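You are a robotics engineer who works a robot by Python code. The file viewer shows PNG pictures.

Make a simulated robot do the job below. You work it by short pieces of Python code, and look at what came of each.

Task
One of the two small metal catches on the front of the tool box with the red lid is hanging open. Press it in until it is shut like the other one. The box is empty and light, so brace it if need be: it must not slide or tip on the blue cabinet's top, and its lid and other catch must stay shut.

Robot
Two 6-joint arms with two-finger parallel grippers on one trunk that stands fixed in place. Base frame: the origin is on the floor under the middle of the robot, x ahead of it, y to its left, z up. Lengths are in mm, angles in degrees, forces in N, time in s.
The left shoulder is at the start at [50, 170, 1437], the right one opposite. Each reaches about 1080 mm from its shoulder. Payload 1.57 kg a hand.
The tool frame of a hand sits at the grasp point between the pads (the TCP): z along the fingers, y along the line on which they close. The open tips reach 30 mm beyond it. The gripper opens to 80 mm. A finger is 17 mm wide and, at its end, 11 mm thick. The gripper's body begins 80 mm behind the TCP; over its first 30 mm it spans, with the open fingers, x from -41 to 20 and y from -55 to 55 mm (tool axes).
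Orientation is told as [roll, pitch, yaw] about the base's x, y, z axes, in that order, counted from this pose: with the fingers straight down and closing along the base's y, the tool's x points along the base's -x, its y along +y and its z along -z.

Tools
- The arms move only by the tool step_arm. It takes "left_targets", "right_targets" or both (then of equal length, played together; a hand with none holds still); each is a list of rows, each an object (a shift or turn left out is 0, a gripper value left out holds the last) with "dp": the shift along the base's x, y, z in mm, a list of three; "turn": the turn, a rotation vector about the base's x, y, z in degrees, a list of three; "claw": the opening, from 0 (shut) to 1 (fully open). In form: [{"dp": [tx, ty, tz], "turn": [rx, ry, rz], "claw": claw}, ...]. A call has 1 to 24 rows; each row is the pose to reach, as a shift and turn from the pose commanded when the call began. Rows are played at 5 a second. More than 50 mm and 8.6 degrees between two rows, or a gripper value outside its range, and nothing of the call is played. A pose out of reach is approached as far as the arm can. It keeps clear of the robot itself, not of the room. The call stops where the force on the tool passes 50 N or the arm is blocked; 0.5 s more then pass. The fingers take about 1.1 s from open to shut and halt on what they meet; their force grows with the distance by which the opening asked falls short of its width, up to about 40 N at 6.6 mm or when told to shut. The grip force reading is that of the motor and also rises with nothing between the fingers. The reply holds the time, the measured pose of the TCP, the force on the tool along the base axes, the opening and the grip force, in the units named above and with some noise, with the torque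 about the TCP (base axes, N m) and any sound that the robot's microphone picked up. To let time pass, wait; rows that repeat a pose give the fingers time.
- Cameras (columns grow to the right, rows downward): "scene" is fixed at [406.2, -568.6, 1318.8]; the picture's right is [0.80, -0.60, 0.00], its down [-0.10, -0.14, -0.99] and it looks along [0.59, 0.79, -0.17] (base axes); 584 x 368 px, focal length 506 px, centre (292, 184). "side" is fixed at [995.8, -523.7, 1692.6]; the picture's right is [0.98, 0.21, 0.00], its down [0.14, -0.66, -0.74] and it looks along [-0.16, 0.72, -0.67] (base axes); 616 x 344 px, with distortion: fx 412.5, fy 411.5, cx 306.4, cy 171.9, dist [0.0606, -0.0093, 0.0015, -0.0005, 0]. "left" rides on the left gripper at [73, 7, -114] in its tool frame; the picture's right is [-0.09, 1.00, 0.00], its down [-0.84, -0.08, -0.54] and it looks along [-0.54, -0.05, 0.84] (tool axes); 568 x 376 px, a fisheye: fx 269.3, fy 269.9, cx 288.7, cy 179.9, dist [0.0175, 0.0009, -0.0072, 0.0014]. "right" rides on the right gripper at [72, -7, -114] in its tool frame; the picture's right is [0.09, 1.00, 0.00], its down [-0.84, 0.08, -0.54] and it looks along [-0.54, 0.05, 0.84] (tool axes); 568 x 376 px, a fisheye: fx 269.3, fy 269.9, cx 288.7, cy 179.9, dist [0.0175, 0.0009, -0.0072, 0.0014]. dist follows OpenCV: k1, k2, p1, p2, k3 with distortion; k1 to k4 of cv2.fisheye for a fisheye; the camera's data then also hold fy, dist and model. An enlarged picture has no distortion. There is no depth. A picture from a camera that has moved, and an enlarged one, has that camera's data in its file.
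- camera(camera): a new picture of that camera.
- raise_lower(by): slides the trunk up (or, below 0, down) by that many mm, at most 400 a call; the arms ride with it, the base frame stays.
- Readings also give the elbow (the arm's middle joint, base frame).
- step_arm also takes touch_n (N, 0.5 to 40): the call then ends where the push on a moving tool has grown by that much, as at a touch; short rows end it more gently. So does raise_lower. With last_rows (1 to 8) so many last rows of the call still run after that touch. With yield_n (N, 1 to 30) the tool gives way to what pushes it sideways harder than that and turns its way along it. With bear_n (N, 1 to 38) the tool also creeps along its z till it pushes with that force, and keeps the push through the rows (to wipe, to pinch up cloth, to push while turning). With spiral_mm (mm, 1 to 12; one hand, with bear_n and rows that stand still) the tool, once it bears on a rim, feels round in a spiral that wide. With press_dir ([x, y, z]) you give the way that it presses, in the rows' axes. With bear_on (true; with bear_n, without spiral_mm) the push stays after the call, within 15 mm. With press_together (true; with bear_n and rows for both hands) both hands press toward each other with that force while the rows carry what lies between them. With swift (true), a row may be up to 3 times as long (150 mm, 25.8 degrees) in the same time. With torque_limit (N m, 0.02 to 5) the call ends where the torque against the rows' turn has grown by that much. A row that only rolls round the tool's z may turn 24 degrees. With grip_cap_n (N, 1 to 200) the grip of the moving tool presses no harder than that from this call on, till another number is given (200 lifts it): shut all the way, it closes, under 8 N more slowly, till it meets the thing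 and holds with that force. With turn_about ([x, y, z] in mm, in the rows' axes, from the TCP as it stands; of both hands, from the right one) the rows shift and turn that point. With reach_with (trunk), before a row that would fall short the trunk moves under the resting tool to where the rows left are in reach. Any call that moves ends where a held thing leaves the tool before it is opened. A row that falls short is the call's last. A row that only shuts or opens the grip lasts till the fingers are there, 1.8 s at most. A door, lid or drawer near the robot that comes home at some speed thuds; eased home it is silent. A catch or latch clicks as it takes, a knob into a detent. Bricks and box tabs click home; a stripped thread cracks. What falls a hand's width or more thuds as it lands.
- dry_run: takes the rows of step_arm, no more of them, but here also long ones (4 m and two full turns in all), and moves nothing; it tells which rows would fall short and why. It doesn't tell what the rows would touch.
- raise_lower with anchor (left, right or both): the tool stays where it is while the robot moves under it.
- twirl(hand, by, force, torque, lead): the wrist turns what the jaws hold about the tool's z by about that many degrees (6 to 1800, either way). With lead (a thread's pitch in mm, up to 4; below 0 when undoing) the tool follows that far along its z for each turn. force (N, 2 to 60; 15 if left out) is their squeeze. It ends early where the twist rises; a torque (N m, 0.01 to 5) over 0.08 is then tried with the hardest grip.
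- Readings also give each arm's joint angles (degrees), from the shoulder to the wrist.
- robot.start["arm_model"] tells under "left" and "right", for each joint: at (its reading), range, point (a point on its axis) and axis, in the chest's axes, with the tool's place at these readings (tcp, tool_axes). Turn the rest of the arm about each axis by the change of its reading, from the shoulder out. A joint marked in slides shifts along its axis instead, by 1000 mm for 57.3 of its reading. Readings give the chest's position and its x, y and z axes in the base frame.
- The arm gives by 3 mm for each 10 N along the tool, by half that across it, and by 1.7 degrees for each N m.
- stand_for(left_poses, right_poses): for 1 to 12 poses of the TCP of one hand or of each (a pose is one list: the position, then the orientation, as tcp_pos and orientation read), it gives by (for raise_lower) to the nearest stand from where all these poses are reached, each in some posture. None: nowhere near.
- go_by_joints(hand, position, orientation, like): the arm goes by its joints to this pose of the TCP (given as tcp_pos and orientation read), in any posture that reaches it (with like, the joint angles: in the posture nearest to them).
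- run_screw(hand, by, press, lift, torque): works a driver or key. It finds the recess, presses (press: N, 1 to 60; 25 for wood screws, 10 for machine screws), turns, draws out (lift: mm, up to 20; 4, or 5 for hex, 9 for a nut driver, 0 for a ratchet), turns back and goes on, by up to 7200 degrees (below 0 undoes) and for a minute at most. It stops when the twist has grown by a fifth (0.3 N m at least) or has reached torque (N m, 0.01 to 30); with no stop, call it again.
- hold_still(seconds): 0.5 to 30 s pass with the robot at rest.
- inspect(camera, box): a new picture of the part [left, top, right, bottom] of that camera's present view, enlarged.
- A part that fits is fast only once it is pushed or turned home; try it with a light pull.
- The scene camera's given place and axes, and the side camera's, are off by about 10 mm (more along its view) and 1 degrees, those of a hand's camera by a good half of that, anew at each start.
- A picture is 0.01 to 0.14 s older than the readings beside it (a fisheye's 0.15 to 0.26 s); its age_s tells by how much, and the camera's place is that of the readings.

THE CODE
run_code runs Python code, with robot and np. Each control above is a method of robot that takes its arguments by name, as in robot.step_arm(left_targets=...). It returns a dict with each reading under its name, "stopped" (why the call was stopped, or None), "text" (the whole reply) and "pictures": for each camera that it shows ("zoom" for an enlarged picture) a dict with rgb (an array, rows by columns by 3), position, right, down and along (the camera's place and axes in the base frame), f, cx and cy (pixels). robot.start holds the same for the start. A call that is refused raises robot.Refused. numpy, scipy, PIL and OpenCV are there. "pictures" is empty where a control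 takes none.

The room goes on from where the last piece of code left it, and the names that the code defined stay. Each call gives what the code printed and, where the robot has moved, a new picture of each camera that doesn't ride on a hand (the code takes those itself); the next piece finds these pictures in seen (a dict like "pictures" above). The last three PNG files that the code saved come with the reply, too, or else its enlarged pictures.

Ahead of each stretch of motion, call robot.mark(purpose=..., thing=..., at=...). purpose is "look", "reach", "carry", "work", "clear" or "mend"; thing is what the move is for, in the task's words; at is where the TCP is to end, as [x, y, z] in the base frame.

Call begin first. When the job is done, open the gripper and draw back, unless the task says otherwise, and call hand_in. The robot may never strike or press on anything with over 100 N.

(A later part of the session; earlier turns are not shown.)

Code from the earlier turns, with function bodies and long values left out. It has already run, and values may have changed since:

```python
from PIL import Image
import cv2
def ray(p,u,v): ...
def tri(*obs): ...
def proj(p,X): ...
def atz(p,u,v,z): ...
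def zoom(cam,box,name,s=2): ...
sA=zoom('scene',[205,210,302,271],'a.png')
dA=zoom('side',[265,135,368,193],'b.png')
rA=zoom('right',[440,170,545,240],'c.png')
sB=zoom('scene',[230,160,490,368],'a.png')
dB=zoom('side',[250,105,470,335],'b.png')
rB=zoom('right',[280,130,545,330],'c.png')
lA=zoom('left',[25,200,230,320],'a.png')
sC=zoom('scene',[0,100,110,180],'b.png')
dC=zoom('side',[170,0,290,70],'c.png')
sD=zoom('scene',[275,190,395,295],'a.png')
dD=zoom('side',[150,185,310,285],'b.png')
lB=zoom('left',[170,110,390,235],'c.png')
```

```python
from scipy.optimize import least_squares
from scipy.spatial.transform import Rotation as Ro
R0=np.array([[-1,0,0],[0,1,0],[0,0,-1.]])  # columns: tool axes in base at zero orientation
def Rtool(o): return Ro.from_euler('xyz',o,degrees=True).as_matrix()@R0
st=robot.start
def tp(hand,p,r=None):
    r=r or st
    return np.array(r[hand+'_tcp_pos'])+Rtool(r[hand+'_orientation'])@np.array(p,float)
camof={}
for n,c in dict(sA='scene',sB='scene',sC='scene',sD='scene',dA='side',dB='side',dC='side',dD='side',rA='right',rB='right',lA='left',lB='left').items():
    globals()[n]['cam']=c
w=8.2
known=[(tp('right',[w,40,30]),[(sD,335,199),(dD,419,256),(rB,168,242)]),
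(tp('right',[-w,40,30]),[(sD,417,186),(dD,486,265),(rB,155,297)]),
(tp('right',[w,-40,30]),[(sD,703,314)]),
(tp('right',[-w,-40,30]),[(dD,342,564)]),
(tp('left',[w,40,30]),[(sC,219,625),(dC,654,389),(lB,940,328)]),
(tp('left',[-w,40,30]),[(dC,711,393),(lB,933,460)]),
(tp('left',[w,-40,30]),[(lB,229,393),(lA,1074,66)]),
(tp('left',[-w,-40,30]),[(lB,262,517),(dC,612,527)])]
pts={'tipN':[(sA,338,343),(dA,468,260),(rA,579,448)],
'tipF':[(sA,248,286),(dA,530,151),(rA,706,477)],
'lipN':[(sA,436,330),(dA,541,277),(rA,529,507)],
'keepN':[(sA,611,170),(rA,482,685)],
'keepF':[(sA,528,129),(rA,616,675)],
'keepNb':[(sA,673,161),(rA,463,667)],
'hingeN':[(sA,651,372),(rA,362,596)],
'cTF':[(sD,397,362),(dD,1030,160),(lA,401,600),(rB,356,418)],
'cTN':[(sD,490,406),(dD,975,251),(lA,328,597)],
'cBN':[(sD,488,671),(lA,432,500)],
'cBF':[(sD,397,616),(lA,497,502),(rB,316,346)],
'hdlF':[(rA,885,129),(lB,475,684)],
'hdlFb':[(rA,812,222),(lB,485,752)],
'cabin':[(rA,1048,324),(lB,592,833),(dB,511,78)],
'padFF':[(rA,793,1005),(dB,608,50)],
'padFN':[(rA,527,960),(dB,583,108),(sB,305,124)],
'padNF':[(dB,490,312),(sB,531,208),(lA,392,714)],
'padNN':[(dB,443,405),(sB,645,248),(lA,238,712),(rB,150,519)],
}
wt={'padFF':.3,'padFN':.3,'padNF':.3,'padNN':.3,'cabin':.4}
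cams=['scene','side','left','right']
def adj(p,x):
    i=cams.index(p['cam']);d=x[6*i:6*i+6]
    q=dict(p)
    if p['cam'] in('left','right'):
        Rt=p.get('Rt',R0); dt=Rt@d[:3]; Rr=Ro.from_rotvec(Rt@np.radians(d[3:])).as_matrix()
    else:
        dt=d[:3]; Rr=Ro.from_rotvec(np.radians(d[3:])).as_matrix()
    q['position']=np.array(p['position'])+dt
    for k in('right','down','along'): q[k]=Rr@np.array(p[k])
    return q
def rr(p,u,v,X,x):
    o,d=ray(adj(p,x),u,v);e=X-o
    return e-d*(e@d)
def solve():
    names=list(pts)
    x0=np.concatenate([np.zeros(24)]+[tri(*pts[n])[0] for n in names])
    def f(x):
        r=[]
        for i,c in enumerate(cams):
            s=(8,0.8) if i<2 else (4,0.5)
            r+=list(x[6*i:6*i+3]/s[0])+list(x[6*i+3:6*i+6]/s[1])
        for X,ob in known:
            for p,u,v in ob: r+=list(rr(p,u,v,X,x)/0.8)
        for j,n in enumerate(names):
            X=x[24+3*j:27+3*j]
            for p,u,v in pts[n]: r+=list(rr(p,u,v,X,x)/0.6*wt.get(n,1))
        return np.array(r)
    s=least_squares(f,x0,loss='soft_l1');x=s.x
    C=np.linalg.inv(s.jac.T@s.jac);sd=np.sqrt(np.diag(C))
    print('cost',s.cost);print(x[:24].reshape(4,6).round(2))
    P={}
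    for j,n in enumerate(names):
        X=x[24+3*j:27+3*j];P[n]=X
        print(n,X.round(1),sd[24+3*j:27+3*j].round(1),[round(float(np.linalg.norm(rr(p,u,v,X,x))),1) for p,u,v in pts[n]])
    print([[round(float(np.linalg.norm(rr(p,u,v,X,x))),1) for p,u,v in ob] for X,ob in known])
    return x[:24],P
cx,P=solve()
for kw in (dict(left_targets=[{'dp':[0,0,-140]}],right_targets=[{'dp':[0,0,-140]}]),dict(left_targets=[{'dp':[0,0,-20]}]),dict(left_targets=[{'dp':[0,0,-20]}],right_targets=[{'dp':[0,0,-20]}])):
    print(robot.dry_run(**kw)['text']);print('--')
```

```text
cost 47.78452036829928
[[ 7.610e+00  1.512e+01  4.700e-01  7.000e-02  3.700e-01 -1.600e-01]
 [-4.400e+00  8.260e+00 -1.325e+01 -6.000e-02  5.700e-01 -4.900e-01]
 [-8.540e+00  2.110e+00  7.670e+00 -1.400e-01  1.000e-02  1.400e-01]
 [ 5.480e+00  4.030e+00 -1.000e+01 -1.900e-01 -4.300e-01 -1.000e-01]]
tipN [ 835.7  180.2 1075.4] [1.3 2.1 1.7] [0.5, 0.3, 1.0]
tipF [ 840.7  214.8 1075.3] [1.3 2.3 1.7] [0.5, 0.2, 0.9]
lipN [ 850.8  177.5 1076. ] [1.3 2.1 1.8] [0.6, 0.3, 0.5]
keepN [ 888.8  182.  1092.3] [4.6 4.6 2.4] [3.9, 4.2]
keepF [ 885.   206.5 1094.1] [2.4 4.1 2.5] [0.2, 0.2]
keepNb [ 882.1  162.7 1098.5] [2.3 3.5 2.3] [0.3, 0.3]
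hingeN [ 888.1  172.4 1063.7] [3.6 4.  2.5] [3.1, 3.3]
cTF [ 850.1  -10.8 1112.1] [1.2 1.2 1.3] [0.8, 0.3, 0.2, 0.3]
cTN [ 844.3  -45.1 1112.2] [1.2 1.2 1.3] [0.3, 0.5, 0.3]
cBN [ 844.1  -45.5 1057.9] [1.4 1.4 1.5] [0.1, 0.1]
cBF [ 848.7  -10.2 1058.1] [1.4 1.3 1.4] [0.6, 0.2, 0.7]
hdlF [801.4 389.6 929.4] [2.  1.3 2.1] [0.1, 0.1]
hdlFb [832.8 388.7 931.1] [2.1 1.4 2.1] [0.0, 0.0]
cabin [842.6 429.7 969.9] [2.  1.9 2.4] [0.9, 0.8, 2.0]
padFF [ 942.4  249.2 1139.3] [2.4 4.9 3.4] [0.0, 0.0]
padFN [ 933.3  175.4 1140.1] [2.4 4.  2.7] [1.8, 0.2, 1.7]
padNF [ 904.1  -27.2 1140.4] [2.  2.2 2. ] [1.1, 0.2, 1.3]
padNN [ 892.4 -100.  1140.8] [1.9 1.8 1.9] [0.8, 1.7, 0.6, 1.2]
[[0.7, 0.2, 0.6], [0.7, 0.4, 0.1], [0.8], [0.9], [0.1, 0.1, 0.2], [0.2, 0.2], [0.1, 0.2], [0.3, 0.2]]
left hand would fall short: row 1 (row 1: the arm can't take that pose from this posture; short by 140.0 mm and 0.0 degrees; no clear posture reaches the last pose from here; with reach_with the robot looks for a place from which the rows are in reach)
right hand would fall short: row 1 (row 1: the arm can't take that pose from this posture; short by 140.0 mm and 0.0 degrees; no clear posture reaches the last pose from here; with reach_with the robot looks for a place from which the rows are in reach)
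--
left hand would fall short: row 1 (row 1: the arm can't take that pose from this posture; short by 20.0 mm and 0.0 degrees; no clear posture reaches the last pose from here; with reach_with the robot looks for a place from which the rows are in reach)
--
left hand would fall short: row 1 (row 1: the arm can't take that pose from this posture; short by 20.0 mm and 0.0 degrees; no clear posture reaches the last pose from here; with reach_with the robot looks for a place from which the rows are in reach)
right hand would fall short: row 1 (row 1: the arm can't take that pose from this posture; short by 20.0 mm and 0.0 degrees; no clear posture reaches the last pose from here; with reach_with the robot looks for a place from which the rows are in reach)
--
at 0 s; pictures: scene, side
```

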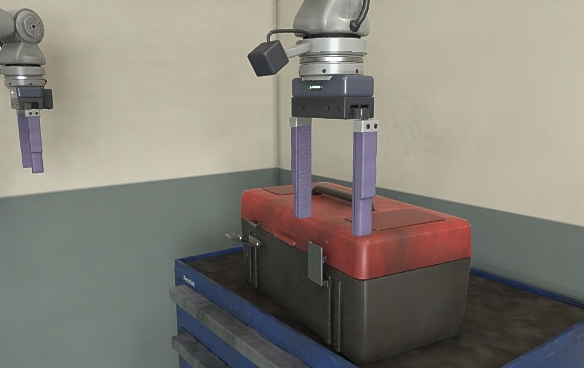

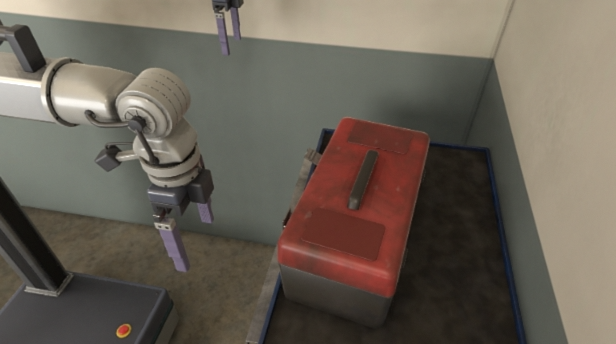

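```python
pts['keepN']=[(sA,611,170),(rA,510,655)]
pts['keepNb']=[(sA,673,161),(rA,482,685)]
pts['hingeN']=[(sA,651,372),(rA,385,570)]
pts['hingeNb']=[(sA,699,365),(rA,362,596)]
cx,P=solve()
e=P['padFF']-P['padNN'];print('pad dir',np.degrees(np.arctan2(e[0],e[1])))
e=P['keepF']-P['cTN'];print(np.degrees(np.arctan2(e[0],e[1])))
ang=np.radians(-8.1)
n=np.array([np.cos(ang),np.sin(ang),0]);t=np.array([-np.sin(ang),np.cos(ang),0]);ez=np.array([0,0,1.])
O=(P['tipN']+P['tipF'])/2;O=O+n*((P['cTF']-O)@n);O[2]=0
print('O',O)
def bx(X): X=np.array(X)-O;return np.array([X@n,X@t,X[2]]).round(1)
def xb(a,b,z): return O+a*n+b*t+z*ez
for k,v in P.items():print(k,bx(v))
def atb(p,u,v,b):
    o,d=ray(adj(p,cx),u,v);s=(b-(o-O)@t)/(d@t);return bx(o+s*d)
b=bx(P['tipN'])[1]
print('open plate near side: tip outer',atb(sA,333,362,b),'tip inner',atb(sA,341,343,b),'base outer',atb(sA,649,461,b),'foot end',atb(sA,661,430,b),'hinge block',atb(sA,651,372,b-3),atb(sA,651,430,b-3),atb(sA,704,421,b-3))
b=bx(P['cTN'])[1]
print('closed',atb(sD,490,406,b),atb(sD,499,404,b),atb(sD,488,671,b),atb(sD,529,637,b-3),atb(sD,529,678,b-3),atb(sD,564,668,b-3))
dBa=adj(dB,cx)
for nm,u,v,z in [('handle near L',580,313,1138),('handle near R',612,318,1138),('handle far',657,138,1160),('lid FL',565,40,1135),('lid FR',825,88,1135),('lid NL',372,420,1130),('lid NR',722,520,1130),('bottom NR',678,670,970),('bottom NL',394,583,970)]:
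    print(nm,bx(atz(dBa,u,v,z)))
```

```text
cost 19.608034372299976
[[ 1.092e+01  1.629e+01  3.500e-01  9.000e-02  4.900e-01 -0.000e+00]
 [-4.990e+00  8.020e+00 -1.258e+01 -6.000e-02  4.800e-01 -4.800e-01]
 [-8.470e+00  1.980e+00  7.690e+00 -1.800e-01 -2.000e-02  1.300e-01]
 [ 6.140e+00  4.130e+00 -1.104e+01 -1.200e-01 -4.200e-01 -1.000e-02]]
tipN [ 835.8  181.  1075. ] [1.2 2.  1.7] [0.4, 0.2, 0.7]
tipF [ 840.8  215.7 1074.9] [1.3 2.2 1.7] [0.3, 0.2, 0.5]
lipN [ 850.9  178.3 1075.6] [1.3 2.1 1.8] [0.6, 0.3, 0.7]
keepN [ 881.6  178.7 1093.7] [2.2 3.6 2.3] [0.2, 0.2]
keepF [ 885.9  208.6 1093.2] [2.4 4.  2.5] [0.2, 0.2]
keepNb [ 891.9  178.4 1093.4] [2.4 3.7 2.4] [0.0, 0.0]
hingeN [ 881.4  169.6 1065.2] [2.2 3.3 2.4] [0.2, 0.2]
cTF [ 850.2  -10.5 1112. ] [1.2 1.1 1.3] [1.2, 0.3, 0.2, 0.5]
cTN [ 844.2  -44.7 1112.1] [1.2 1.2 1.3] [0.2, 0.4, 0.2]
cBN [ 844.   -44.9 1057.9] [1.4 1.4 1.4] [0.1, 0.1]
cBF [ 848.7   -9.9 1058.1] [1.3 1.2 1.4] [0.3, 0.2, 0.3]
hdlF [801.8 389.8 929.1] [2.  1.3 2.1] [0.1, 0.1]
hdlFb [833.2 388.9 930.8] [2.1 1.3 2.1] [0.0, 0.0]
cabin [843.  429.9 969.8] [2.  1.9 2.4] [0.8, 0.7, 1.7]
padFF [ 942.6  249.  1139.7] [2.4 4.8 3.4] [0.1, 0.1]
padFN [ 933.5  176.4 1139.7] [2.4 3.8 2.7] [1.1, 0.3, 1.2]
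padNF [ 904.   -26.7 1140.1] [2.  2.2 2. ] [1.3, 0.2, 1.3]
padNN [ 892.5  -99.8 1140.6] [1.9 1.7 1.9] [0.9, 1.1, 0.6, 0.8]
hingeNb [ 890.4  169.9 1064.6] [2.3 3.4 2.5] [0.1, 0.1]
[[0.5, 0.2, 0.4], [0.6, 0.4, 0.0], [0.8], [0.9], [0.1, 0.1, 0.2], [0.2, 0.2], [0.1, 0.2], [0.3, 0.2]]
pad dir 8.17641774849137
9.336227933510642
O [879.0806577  192.53663735   0.        ]
tipN [ -41.2  -17.6 1075. ]
tipF [ -41.1   17.6 1074.9]
lipN [ -25.9  -18.  1075.6]
keepN [   4.4  -13.3 1093.7]
keepF [   4.5   16.8 1093.2]
keepNb [  14.7  -12.2 1093.4]
hingeN [   5.6  -22.3 1065.2]
cTF [  -0.  -205.1 1112. ]
cTN [-1.1000e+00 -2.3980e+02  1.1121e+03]
cBN [  -1.3 -240.  1057.9]
cBF [  -1.6 -204.7 1058.1]
hdlF [-104.3  184.4  929.1]
hdlFb [-73.1 188.  930.8]
cabin [-69.2 229.9 969.8]
padFF [  54.9   64.9 1139.7]
padFN [  56.2   -8.3 1139.7]
padNF [  55.5 -213.5 1140.1]
padNN [  54.5 -287.5 1140.6]
hingeNb [  14.4  -20.8 1064.6]
open plate near side: tip outer [ -41.8  -17.6 1072.5] tip inner [ -40.5  -17.6 1075.2] base outer [   7.4  -17.6 1050.2] foot end [   9.4  -17.6 1054.6] hinge block [   6.6  -20.6 1064.6] [   6.4  -20.6 1055.8] [  15.   -20.6 1055.9]
closed [-8.0000e-01 -2.3980e+02  1.1121e+03] [   1.2 -239.8 1112.2] [  -1.1 -239.8 1057.9] [   6.5 -242.8 1064.5] [   6.5 -242.8 1056. ] [  14.7 -242.8 1056.5]
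handle near L [ 105.9 -194.  1138. ]
handle near R [ 124.6 -191.6 1138. ]
handle far [ 115.9  -48.1 1160. ]
lid FL [  19.6   73.6 1135. ]
lid FR [ 212.    77.2 1135. ]
lid NL [  18.2 -301.2 1130. ]
lid NR [ 211.1 -300.6 1130. ]
bottom NR [ 206.3 -300.7  970. ]
bottom NL [  24.9 -303.6  970. ]
at 0 s; pictures: none, as the robot has not moved
```

```python
from scipy.optimize import brentq
from scipy.spatial.transform import Slerp
HW=1262.0; H0=1436.3
EL=np.array([-8.5,0,30.]);ER=np.array([8.5,0,30.])
def pose_for(X,az,E,h):
    # tool pose that puts tool point E at X with the wrist centre at height h
    f=lambda tl:(Rtool([0,-tl,az])@(E+[0,0,220]))[2]-(X[2]-h)
    tl=brentq(f,3,88);R=Rtool([0,-tl,az])
    return np.array(X)-R@E,R,tl
cmd={'left':[np.array([583.1,460.2,H0-220]),R0.copy()],'right':[np.array([748.1,-172.5,H0-220]),R0.copy()]}
def rows(hand,poses,claw=None):
    p0,Rr=cmd[hand];out=[]
    for i,(p,R) in enumerate(poses):
        r={'dp':[float(v) for v in p-p0],'turn':[float(v) for v in Ro.from_matrix(R@Rr.T).as_rotvec(degrees=True)]}
        if claw is not None:r['claw']=float(claw[i])
        out.append(r)
    return out
def glide(hand,p1,R1,N):
    p0,Ra=cmd[hand];w0=p0-220*Ra[:,2];w1=p1-220*R1[:,2]
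    sl=Slerp([0,1],Ro.from_matrix([Ra,R1]));out=[]
    for i in range(1,N+1):
        s=0.5-0.5*np.cos(np.pi*i/N);R=sl(s).as_matrix();out.append((w0+(w1-w0)*s+220*R[:,2],R))
    return out
AZL=-8.3;AZR=37
pL,RL,tl=pose_for(xb(-57,0,1061),AZL,EL,HW);pR,RR,tr=pose_for(xb(60,-72,1145),AZR,ER,HW)
print(pL,tl,pR,tr)
up=ez*(H0-HW);N=15
gl=glide('left',pL+up,RL,N);gr=glide('right',pR+up,RR,N)
cl=[max(0,1-(i+1)/9) for i in range(N)]
rl=rows('left',gl,cl);rr_=rows('right',gr,cl)
for rs in (rl,rr_):
    print(max(np.linalg.norm(np.subtract(a['dp'],b['dp'])) for a,b in zip(rs,rs[1:])),max(np.linalg.norm(np.subtract(a['turn'],b['turn'])) for a,b in zip(rs,rs[1:])))
print(robot.dry_run(left_targets=rl,right_targets=rr_)['text'])
pL2,RL2,tl2=pose_for(xb(5,0,1102),AZL,EL,HW);print(pL2,tl2)
print(robot.dry_run(left_targets=rl+rows('left',[(pL2+up,RL2)]),right_targets=rr_+[rr_[-1]])['text'])
print([(p+R@ER).round(0).tolist() for p,R in gr])
```

```text
[ 798.87467536  204.03635156 1080.8742893 ] 34.58361877631384 [ 909.7613046    98.80292756 1165.76642539] 64.06027732221145
35.40808768486175 3.714529795214623
37.04360788953303 7.628508364587896
every row is in reach
[ 856.27373238  195.88144594 1115.61615143] 48.28842871952991
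every row is in reach
[[743.0, -170.0, 1186.0], [751.0, -162.0, 1186.0], [765.0, -149.0, 1187.0], [784.0, -131.0, 1189.0], [805.0, -109.0, 1194.0], [829.0, -82.0, 1202.0], [852.0, -53.0, 1214.0], [873.0, -22.0, 1229.0], [891.0, 9.0, 1246.0], [905.0, 38.0, 1264.0], [915.0, 63.0, 1282.0], [922.0, 84.0, 1297.0], [926.0, 100.0, 1309.0], [928.0, 110.0, 1317.0], [928.0, 113.0, 1319.0]]
at 0 s; pictures: scene, side
```

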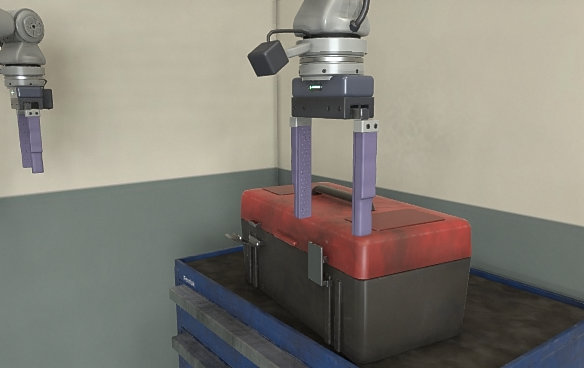

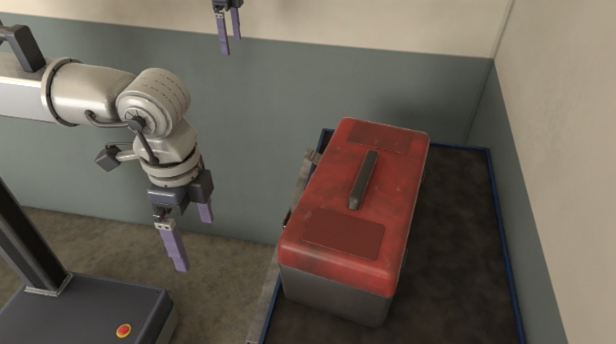

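```python
refS=zoom('scene',[330,230,490,368],'/tmp/rs.png');refD=zoom('side',[330,105,450,335],'/tmp/rd.png')
robot.mark(purpose='reach',thing='the open catch (left hand) and the tool box lid to brace it (right hand)',at=[float(v) for v in pL])
r=robot.step_arm(left_targets=rl,right_targets=rr_)
print(r['text'])
cmd['left']=[pL+up,RL];cmd['right']=[pR+up,RR]
r1=r
L=robot.camera(camera='left')['pictures']['left'];R=robot.camera(camera='right')['pictures']['right']
Image.fromarray(np.vstack([L['rgb'],R['rgb']])).save('h.png')
```

```text
time: 4.2
left_tcp_pos: [800.8, 203.7, 1254.7]
left_orientation: [-0.1, -34.4, -8.4]
left_ft_force: [-0.4, -0.7, -0.2]
left_ft_torque: [0.01, 0.0, -0.01]
left_width: 0.0
left_grip_force: 28.7
left_joint angles: [4.8, 0.0, 6.5, 6.5, 9.1, -56.5, -16.0]
left_elbow: [575.0, 214.0, 1438.4]
right_tcp_pos: [909.3, 97.7, 1340.1]
right_orientation: [-0.1, -63.9, 37.2]
right_ft_force: [-0.1, 0.4, -0.2]
right_ft_torque: [0.01, 0.03, 0.0]
right_width: 0.3
right_grip_force: 30.4
right_joint angles: [-11.9, 0.0, 8.3, 9.9, 41.0, -35.5, -47.0]
right_elbow: [650.0, -42.5, 1440.5]
left joints allow a turn about the tool's z of: [150.0, -180.0]
right joints allow a turn about the tool's z of: [220.0, -120.0]
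trunk travel left (down, up): [-942.0, 28.0]
chest position: [0.7, 0.5, 1436.5]
chest axes: [[1.0, 0.0, -0.0008], [0.0, 1.0, -0.0003], [0.0008, 0.0003, 1.0]]
at 4 s; pictures: scene, side, rs.png, rd.png, h.png
```

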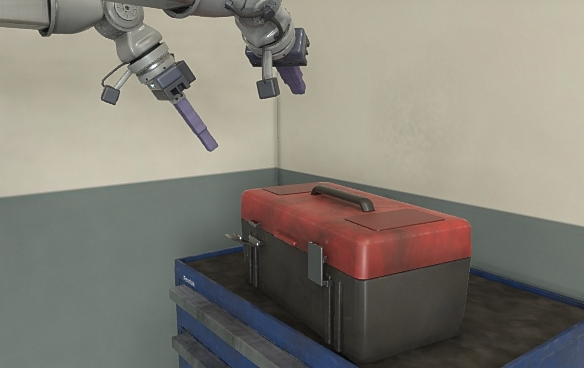

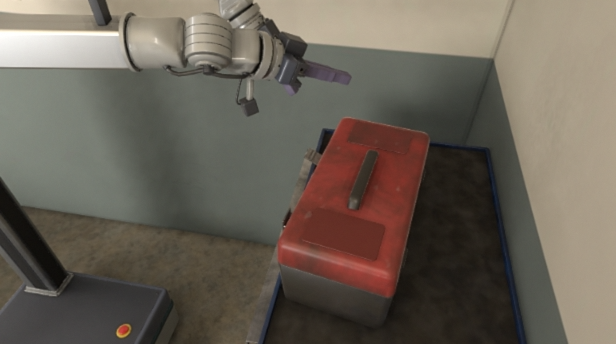

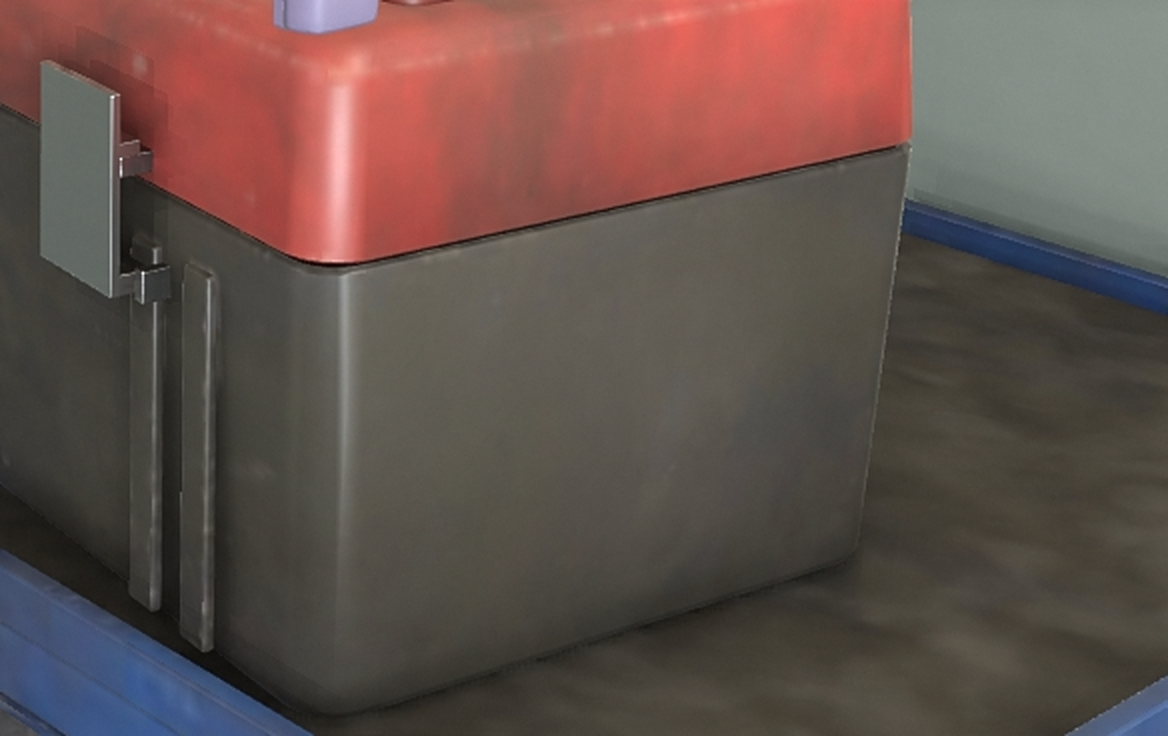

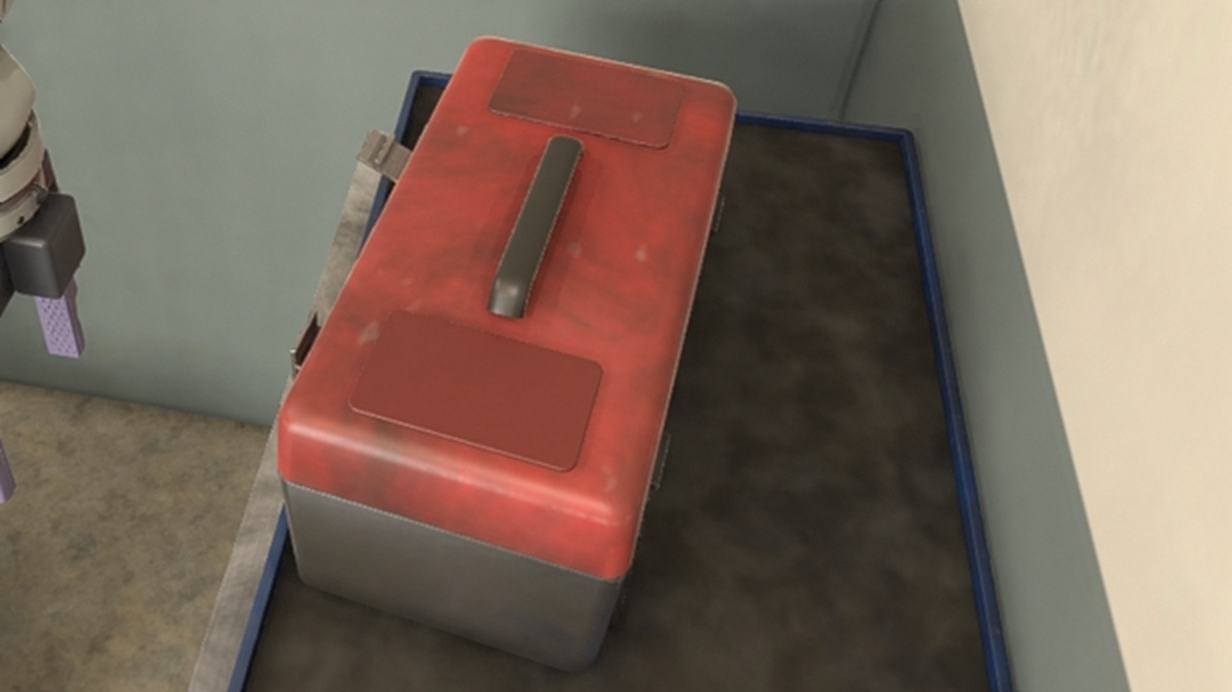

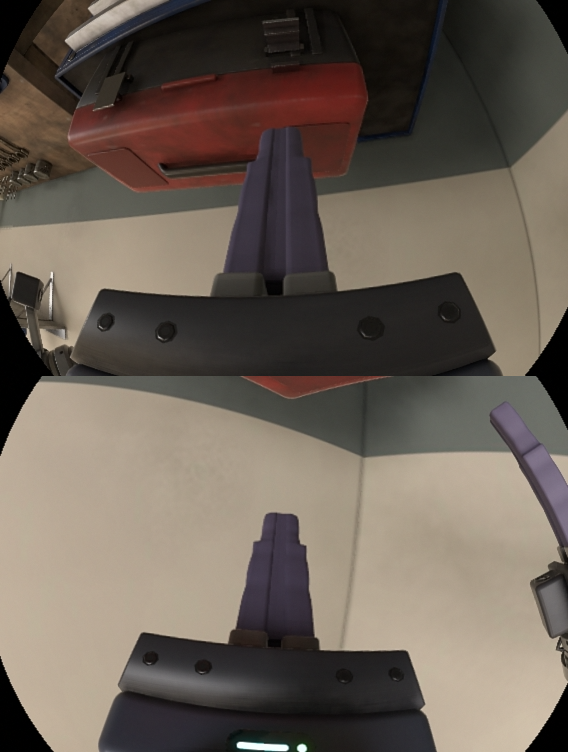

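```python
lC=zoom('left',[240,0,335,85],'/tmp/a.png');lC['cam']='left';lC['Rt']=Rtool(r1['left_orientation'])
lD=zoom('left',[65,50,175,190],'/tmp/b.png');lD['cam']='left';lD['Rt']=lC['Rt']
sE=zoom('scene',[160,90,270,160],'/tmp/c.png');sE['cam']='scene'
def overlay(p,Xs,name):
    im=p['rgb'].copy();q=adj(p,cx)
    for X in Xs:
        u,v=proj(q,X)
        if abs(u)<5000 and abs(v)<5000: cv2.drawMarker(im,(int(round(u)),int(round(v))),(0,255,0),cv2.MARKER_CROSS,12,1)
    Image.fromarray(im).save(name)
overlay(lC,P.values(),'/tmp/a.png');overlay(lD,P.values(),'/tmp/b.png')
overlay(sE,[tp('left',[a,b,30],r1) for a in(-8.2,8.2) for b in (-11,0)],'/tmp/c.png')
for k in('tipN','tipF','keepN','keepF','keepNb','hingeN'):print(k,proj(adj(lC,cx),P[k]).round())
for k in('cTF','cTN','cBN','cBF','padNN','padNF'):print(k,proj(adj(lD,cx),P[k]).round())
```

```text
tipN [265. 344.]
tipF [672. 295.]
keepN [399. 922.]
keepF [702. 885.]
keepNb [424. 998.]
hingeN [306. 734.]
cTF [631. 563.]
cTN [440. 579.]
cBN [521. 353.]
cBF [696. 332.]
padNN [429. 895.]
padNF [777. 862.]
at 4 s; pictures: a.png, b.png, c.png
```

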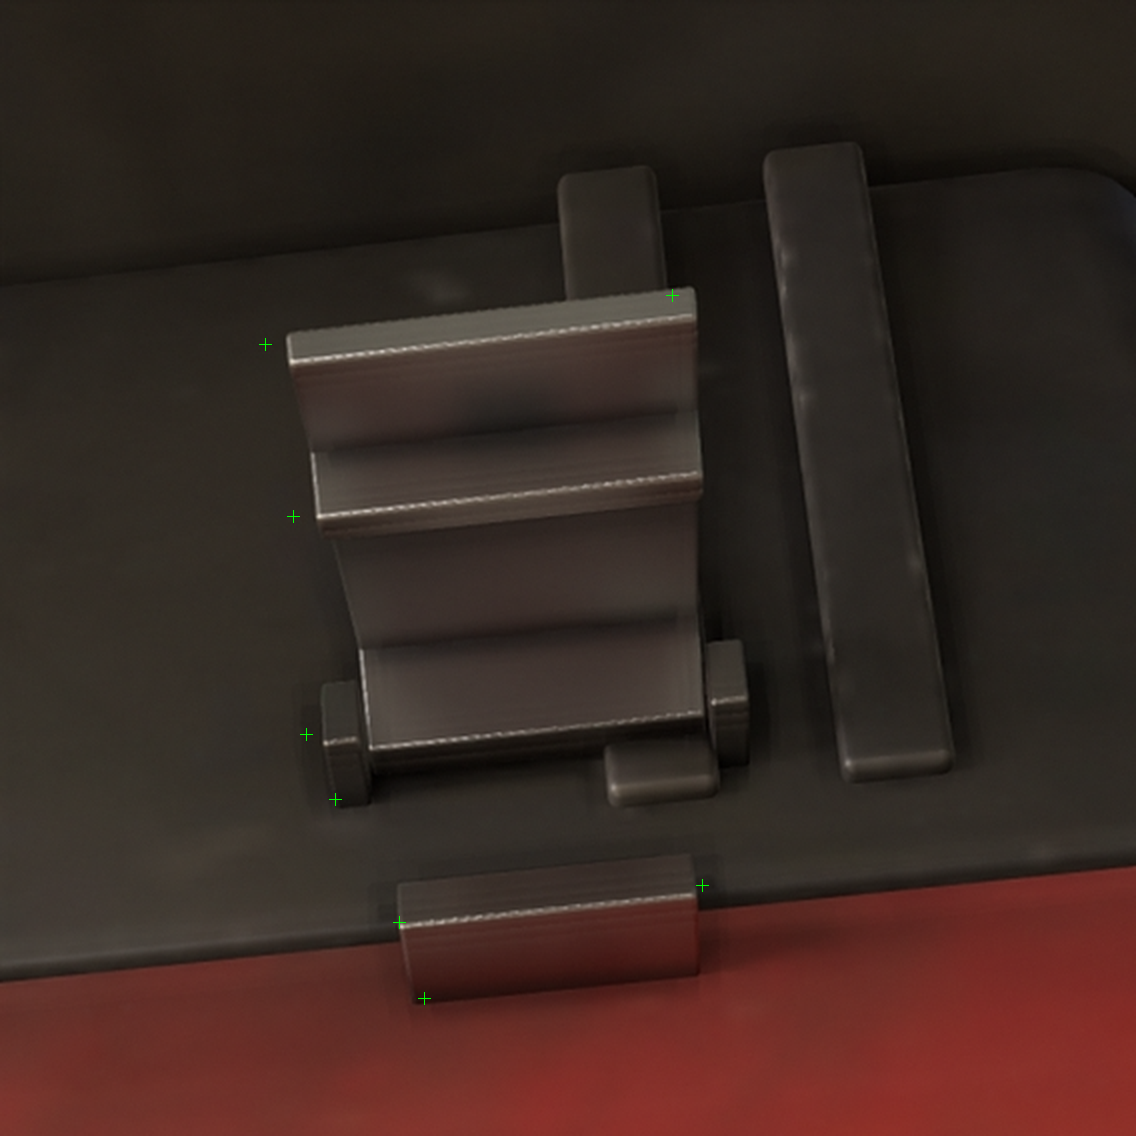

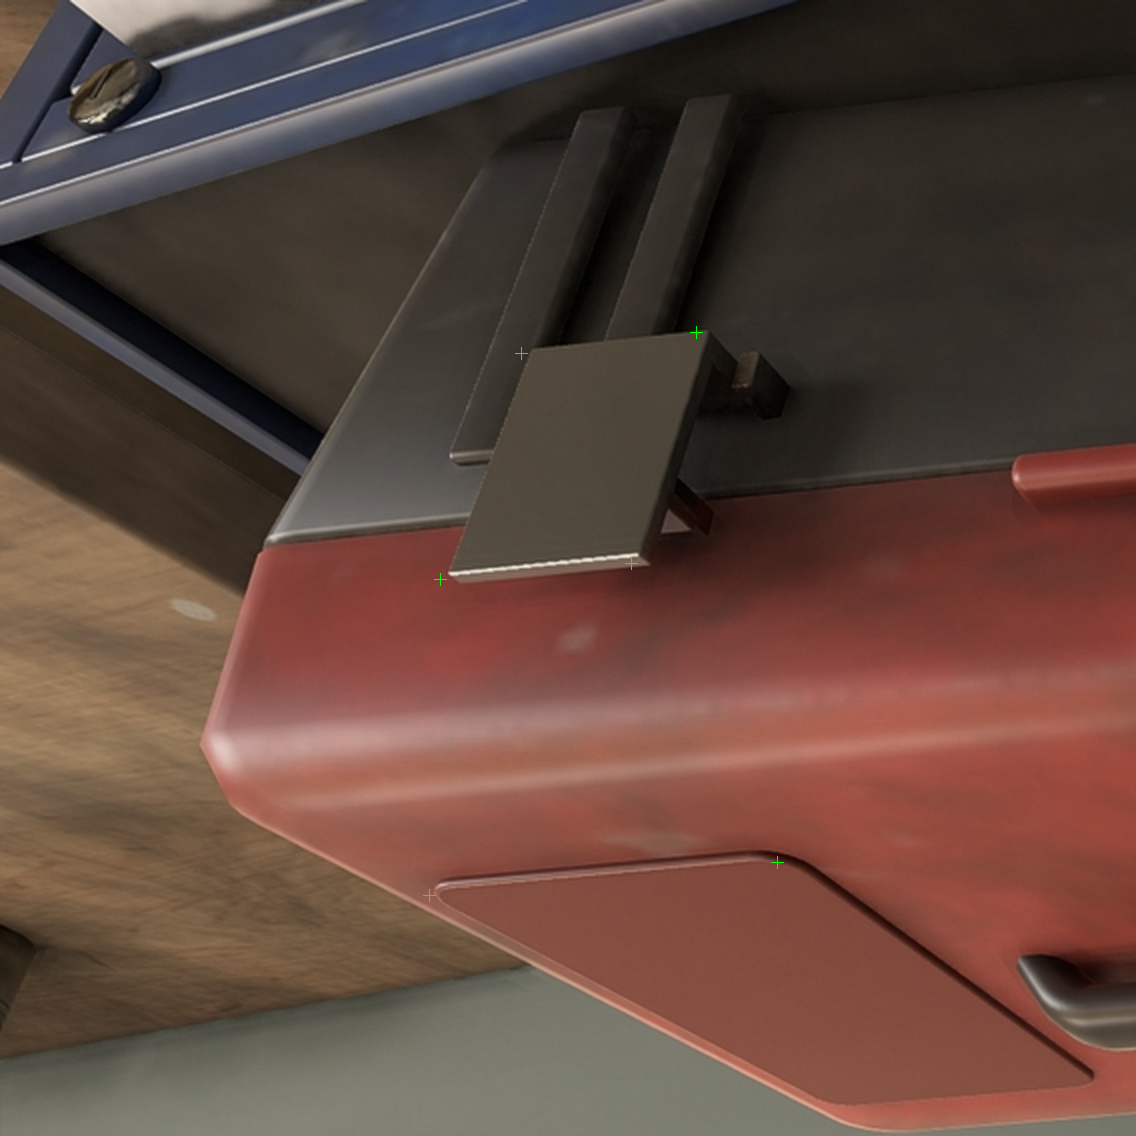

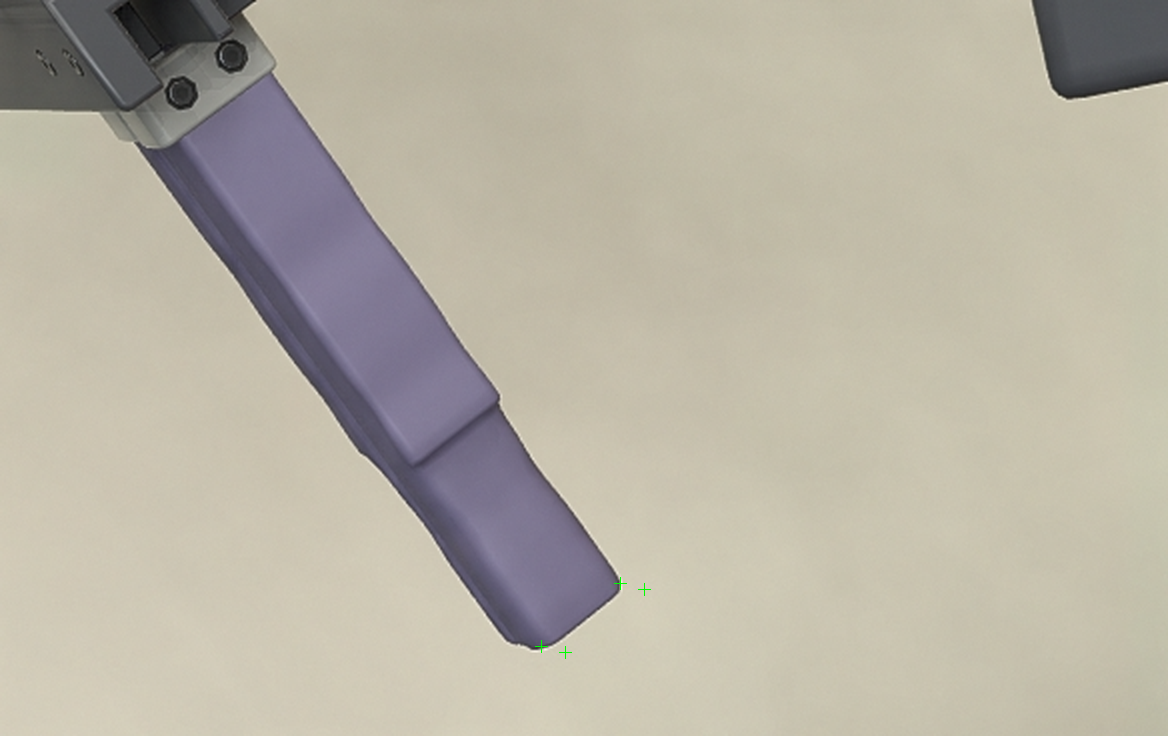

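```python
for k,uv in dict(tipN=(293,361),tipF=(695,313),keepN=(402,926),keepF=(696,893),keepNb=(414,1003),hingeN=(326,742),lipN=(321,518)).items(): pts[k].append((lC,)+uv)
for k,uv in dict(cTF=(637,555),cTN=(449,574),cBN=(532,349),cBF=(707,331)).items(): pts[k].append((lD,)+uv)
cx,P=solve()
for k,v in P.items():print(k,bx(v))
print(bx(tp('left',EL,r1)-up),bx(tp('right',ER,r1)-up))
```

```text
cost 24.037195312222863
[[ 8.690e+00  1.527e+01  4.800e-01  9.000e-02  4.600e-01 -1.100e-01]
 [-4.360e+00  6.180e+00 -4.640e+00 -2.700e-01  1.900e-01 -4.100e-01]
 [-8.040e+00  1.150e+00  6.970e+00 -4.000e-01 -4.000e-02 -8.000e-02]
 [ 6.340e+00  4.430e+00 -1.076e+01 -1.100e-01 -5.600e-01  1.000e-02]]
tipN [ 837.4  182.9 1074.2] [0.8 0.7 1. ] [0.2, 0.1, 1.1, 0.5]
tipF [ 842.4  217.6 1074.2] [0.8 0.8 1. ] [0.2, 0.1, 1.0, 0.4]
lipN [ 852.5  180.7 1074.4] [0.9 0.7 1. ] [0.3, 0.4, 0.6, 0.2]
keepN [ 882.3  179.3 1093.5] [0.9 0.8 1.1] [0.2, 0.2, 0.1]
keepF [ 886.2  208.4 1093.4] [1.  0.8 1.2] [0.2, 0.2, 0.1]
keepNb [ 892.   177.9 1093.7] [1.  0.8 1.1] [0.3, 0.4, 0.1]
hingeN [ 883.3  171.7 1064.2] [1.  0.8 1.1] [0.2, 0.4, 0.2]
cTF [ 851.3   -9.2 1111. ] [0.8 0.7 0.7] [1.0, 0.5, 0.3, 0.8, 0.7]
cTN [ 845.6  -43.4 1111. ] [0.8 0.7 0.7] [0.4, 0.4, 0.4, 0.2]
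cBN [ 845.5  -43.4 1056.7] [1.1 0.9 0.9] [0.1, 0.0, 0.2]
cBF [ 850.3   -8.6 1056.9] [1.  0.7 0.8] [0.1, 0.2, 0.4, 0.2]
hdlF [803.  391.2 928.1] [1.7 1.  1.7] [0.2, 0.2]
hdlFb [834.5 390.5 929.8] [1.7 1.1 1.7] [0.1, 0.1]
cabin [844.6 431.6 968.7] [1.6 1.6 2. ] [1.1, 0.5, 1.7]
padFF [ 944.6  252.1 1139.1] [2.1 4.3 3. ] [0.5, 0.5]
padFN [ 935.5  178.8 1139.1] [2.  3.2 2.2] [1.3, 0.8, 1.5]
padNF [ 905.7  -25.2 1139.4] [1.8 1.9 1.6] [1.5, 0.2, 1.6]
padNN [ 894.3  -98.8 1139.6] [1.6 1.5 1.6] [1.1, 1.3, 0.8, 0.8]
hingeNb [ 891.7  171.2 1063.9] [1.8 2.5 1.7] [0.1, 0.1]
[[0.5, 0.2, 0.6], [0.7, 0.4, 0.3], [0.9], [1.4], [0.2, 0.2, 0.4], [0.3, 0.3], [0.4, 0.4], [0.4, 0.0]]
tipN [ -39.9  -15.4 1074.2]
tipF [ -39.9   19.7 1074.2]
lipN [ -24.6  -15.4 1074.4]
keepN [   5.1  -12.6 1093.5]
keepF [   4.9   16.7 1093.4]
keepNb [  14.8  -12.7 1093.7]
hingeN [   7.1  -20.1 1064.2]
cTF [ 1.000e+00 -2.036e+02  1.111e+03]
cTN [ 1.000e-01 -2.383e+02  1.111e+03]
cBN [   0.  -238.3 1056.7]
cBF [-2.0000e-01 -2.0320e+02  1.0569e+03]
hdlF [-103.4  186.   928.1]
hdlFb [-72.  189.7 929.8]
cabin [-67.8 231.8 968.7]
padFF [  56.5   68.2 1139.1]
padFN [  57.8   -5.6 1139.1]
padNF [  57.  -211.8 1139.4]
padNN [  56.1 -286.3 1139.6]
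hingeNb [  15.5  -19.3 1063.9]
[-5.5100e+01 -2.0000e-01  1.0604e+03] [  59.6  -73.2 1145. ]
at 4 s; pictures: none, as the robot has not moved
```

```python
robot.mark(purpose='reach',thing='the open catch (left hand) and the tool box lid to brace it (right hand)',at=[float(v) for v in pL])
r=robot.raise_lower(by=-(H0-HW))
print(r['text']);r2=r
cmd['left'][0]=cmd['left'][0]-up;cmd['right'][0]=cmd['right'][0]-up
print(bx(tp('left',EL,r)),bx(tp('right',ER,r)))
s1=zoom('scene',[200,170,330,270],'/tmp/a.png');s1['cam']='scene'
L=robot.camera(camera='left')['pictures']['left'];R=robot.camera(camera='right')['pictures']['right']
Image.fromarray(np.vstack([L['rgb'],R['rgb']])).save('h.png')
```

```text
time: 6.8
left_tcp_pos: [799.3, 204.4, 1081.0]
left_orientation: [-0.1, -34.5, -8.4]
left_ft_force: [0.9, -0.8, -0.6]
left_ft_torque: [-0.02, -0.02, -0.04]
left_width: 0.0
left_grip_force: 28.6
left_joint angles: [4.9, 0.0, 6.5, 6.5, 9.2, -56.4, -16.1]
left_elbow: [571.9, 215.8, 1265.4]
right_tcp_pos: [909.7, 98.0, 1166.1]
right_orientation: [-0.1, -64.0, 37.1]
right_ft_force: [0.3, 0.7, 0.1]
right_ft_torque: [-0.03, -0.03, 0.01]
right_width: 0.3
right_grip_force: 30.7
right_joint angles: [-11.9, 0.0, 8.3, 9.8, 41.1, -35.5, -47.0]
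right_elbow: [653.5, -42.3, 1262.5]
trunk travel left (down, up): [-768.0, 202.0]
chest position: [0.2, -0.8, 1262.3]
chest axes: [[1.0, 0.0, -0.0007], [0.0, 1.0, -0.0003], [0.0007, 0.0003, 1.0]]
[-5.6700e+01  3.0000e-01  1.0611e+03] [  60.   -72.8 1145.3]
at 7 s; pictures: scene, side, a.png, h.png
```

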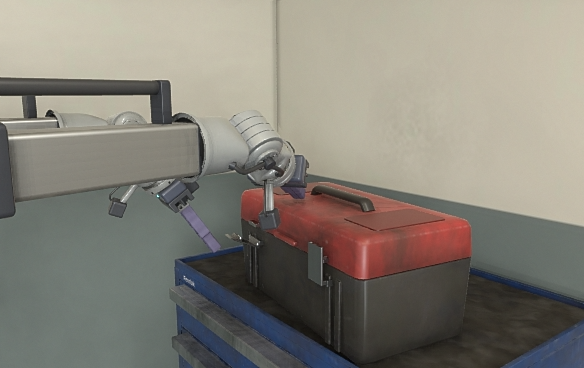

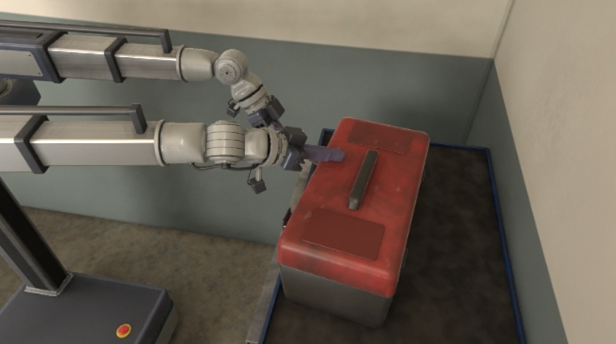

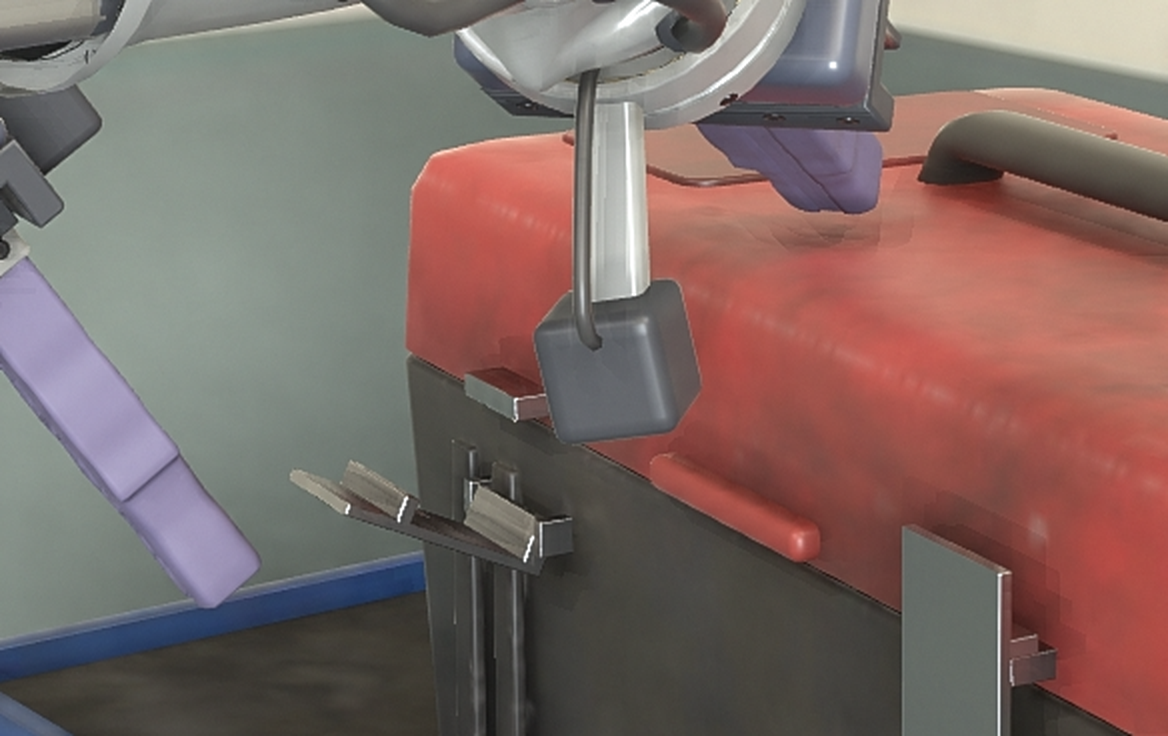

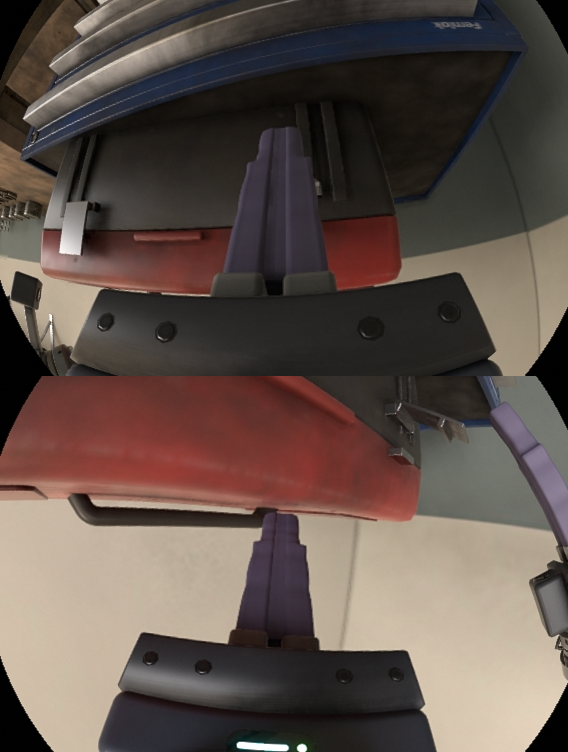

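```python
def path(hand,Xs):
    az,E=(AZL,EL) if hand=='left' else (AZR,ER)
    return [pose_for(X,az,E,HW)[:2] for X in Xs]
def summ(r):
    for h,E in(('left',EL),('right',ER)):
        F=np.array(r[h+'_ft_force']);print(h,'tip',bx(tp(h,E,r)),'F(a,b,z)',np.array([F@n,F@t,F[2]]).round(1))
zs=[1143,1140.5,1138.5,1137,1135.8,1134.8,1134,1134,1134]
ps=path('right',[xb(60,-72,z) for z in zs])
robot.mark(purpose='work',thing='brace the tool box by pressing on its lid',at=[float(v) for v in ps[-1][0]])
r=robot.step_arm(right_targets=rows('right',ps),touch_n=38)
print(r['text']);summ(r)
if r['stopped'] is None: cmd['right']=list(ps[-1])
s1=zoom('scene',[200,170,330,270],'/tmp/a.png');s1['cam']='scene'
```

```text
time: 8.7
left_tcp_pos: [797.9, 203.7, 1082.2]
left_orientation: [0.0, -34.8, -8.5]
left_ft_force: [0.2, 0.4, 0.3]
left_mean force: [-0.22, 0.19, 0.13]
left_ft_torque: [0.03, 0.02, 0.02]
left_width: 0.0
left_grip_force: 28.4
left_joint angles: [4.8, 0.0, 6.5, 6.5, 9.1, -56.5, -16.1]
left_elbow: [574.4, 212.6, 1262.4]
right_tcp_pos: [909.5, 97.2, 1160.2]
right_orientation: [-0.2, -62.4, 36.9]
right_ft_force: [0.9, 0.1, 17.3]
right_mean force: [0.19, 0.3, 17.37]
right_ft_torque: [0.25, -0.33, -0.01]
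right_width: 0.3
right_grip_force: 30.7
right_joint angles: [-12.1, 0.0, 8.4, 9.9, 38.5, -36.4, -44.7]
right_elbow: [654.6, -41.8, 1263.4]
right joints allow a turn about the tool's z of: [210.0, -120.0]
trunk travel left (down, up): [-768.0, 202.0]
chest position: [-0.7, 0.5, 1261.6]
chest axes: [[1.0, 0.0, 0.0008], [0.0, 1.0, -0.0001], [-0.0008, 0.0001, 1.0]]
left tip [-5.7800e+01 -6.0000e-01  1.0624e+03] F(a,b,z) [0.1 0.4 0.3]
right tip [  59.6  -74.2 1138.8] F(a,b,z) [ 0.9  0.2 17.3]
at 9 s; pictures: scene, side, a.png
```

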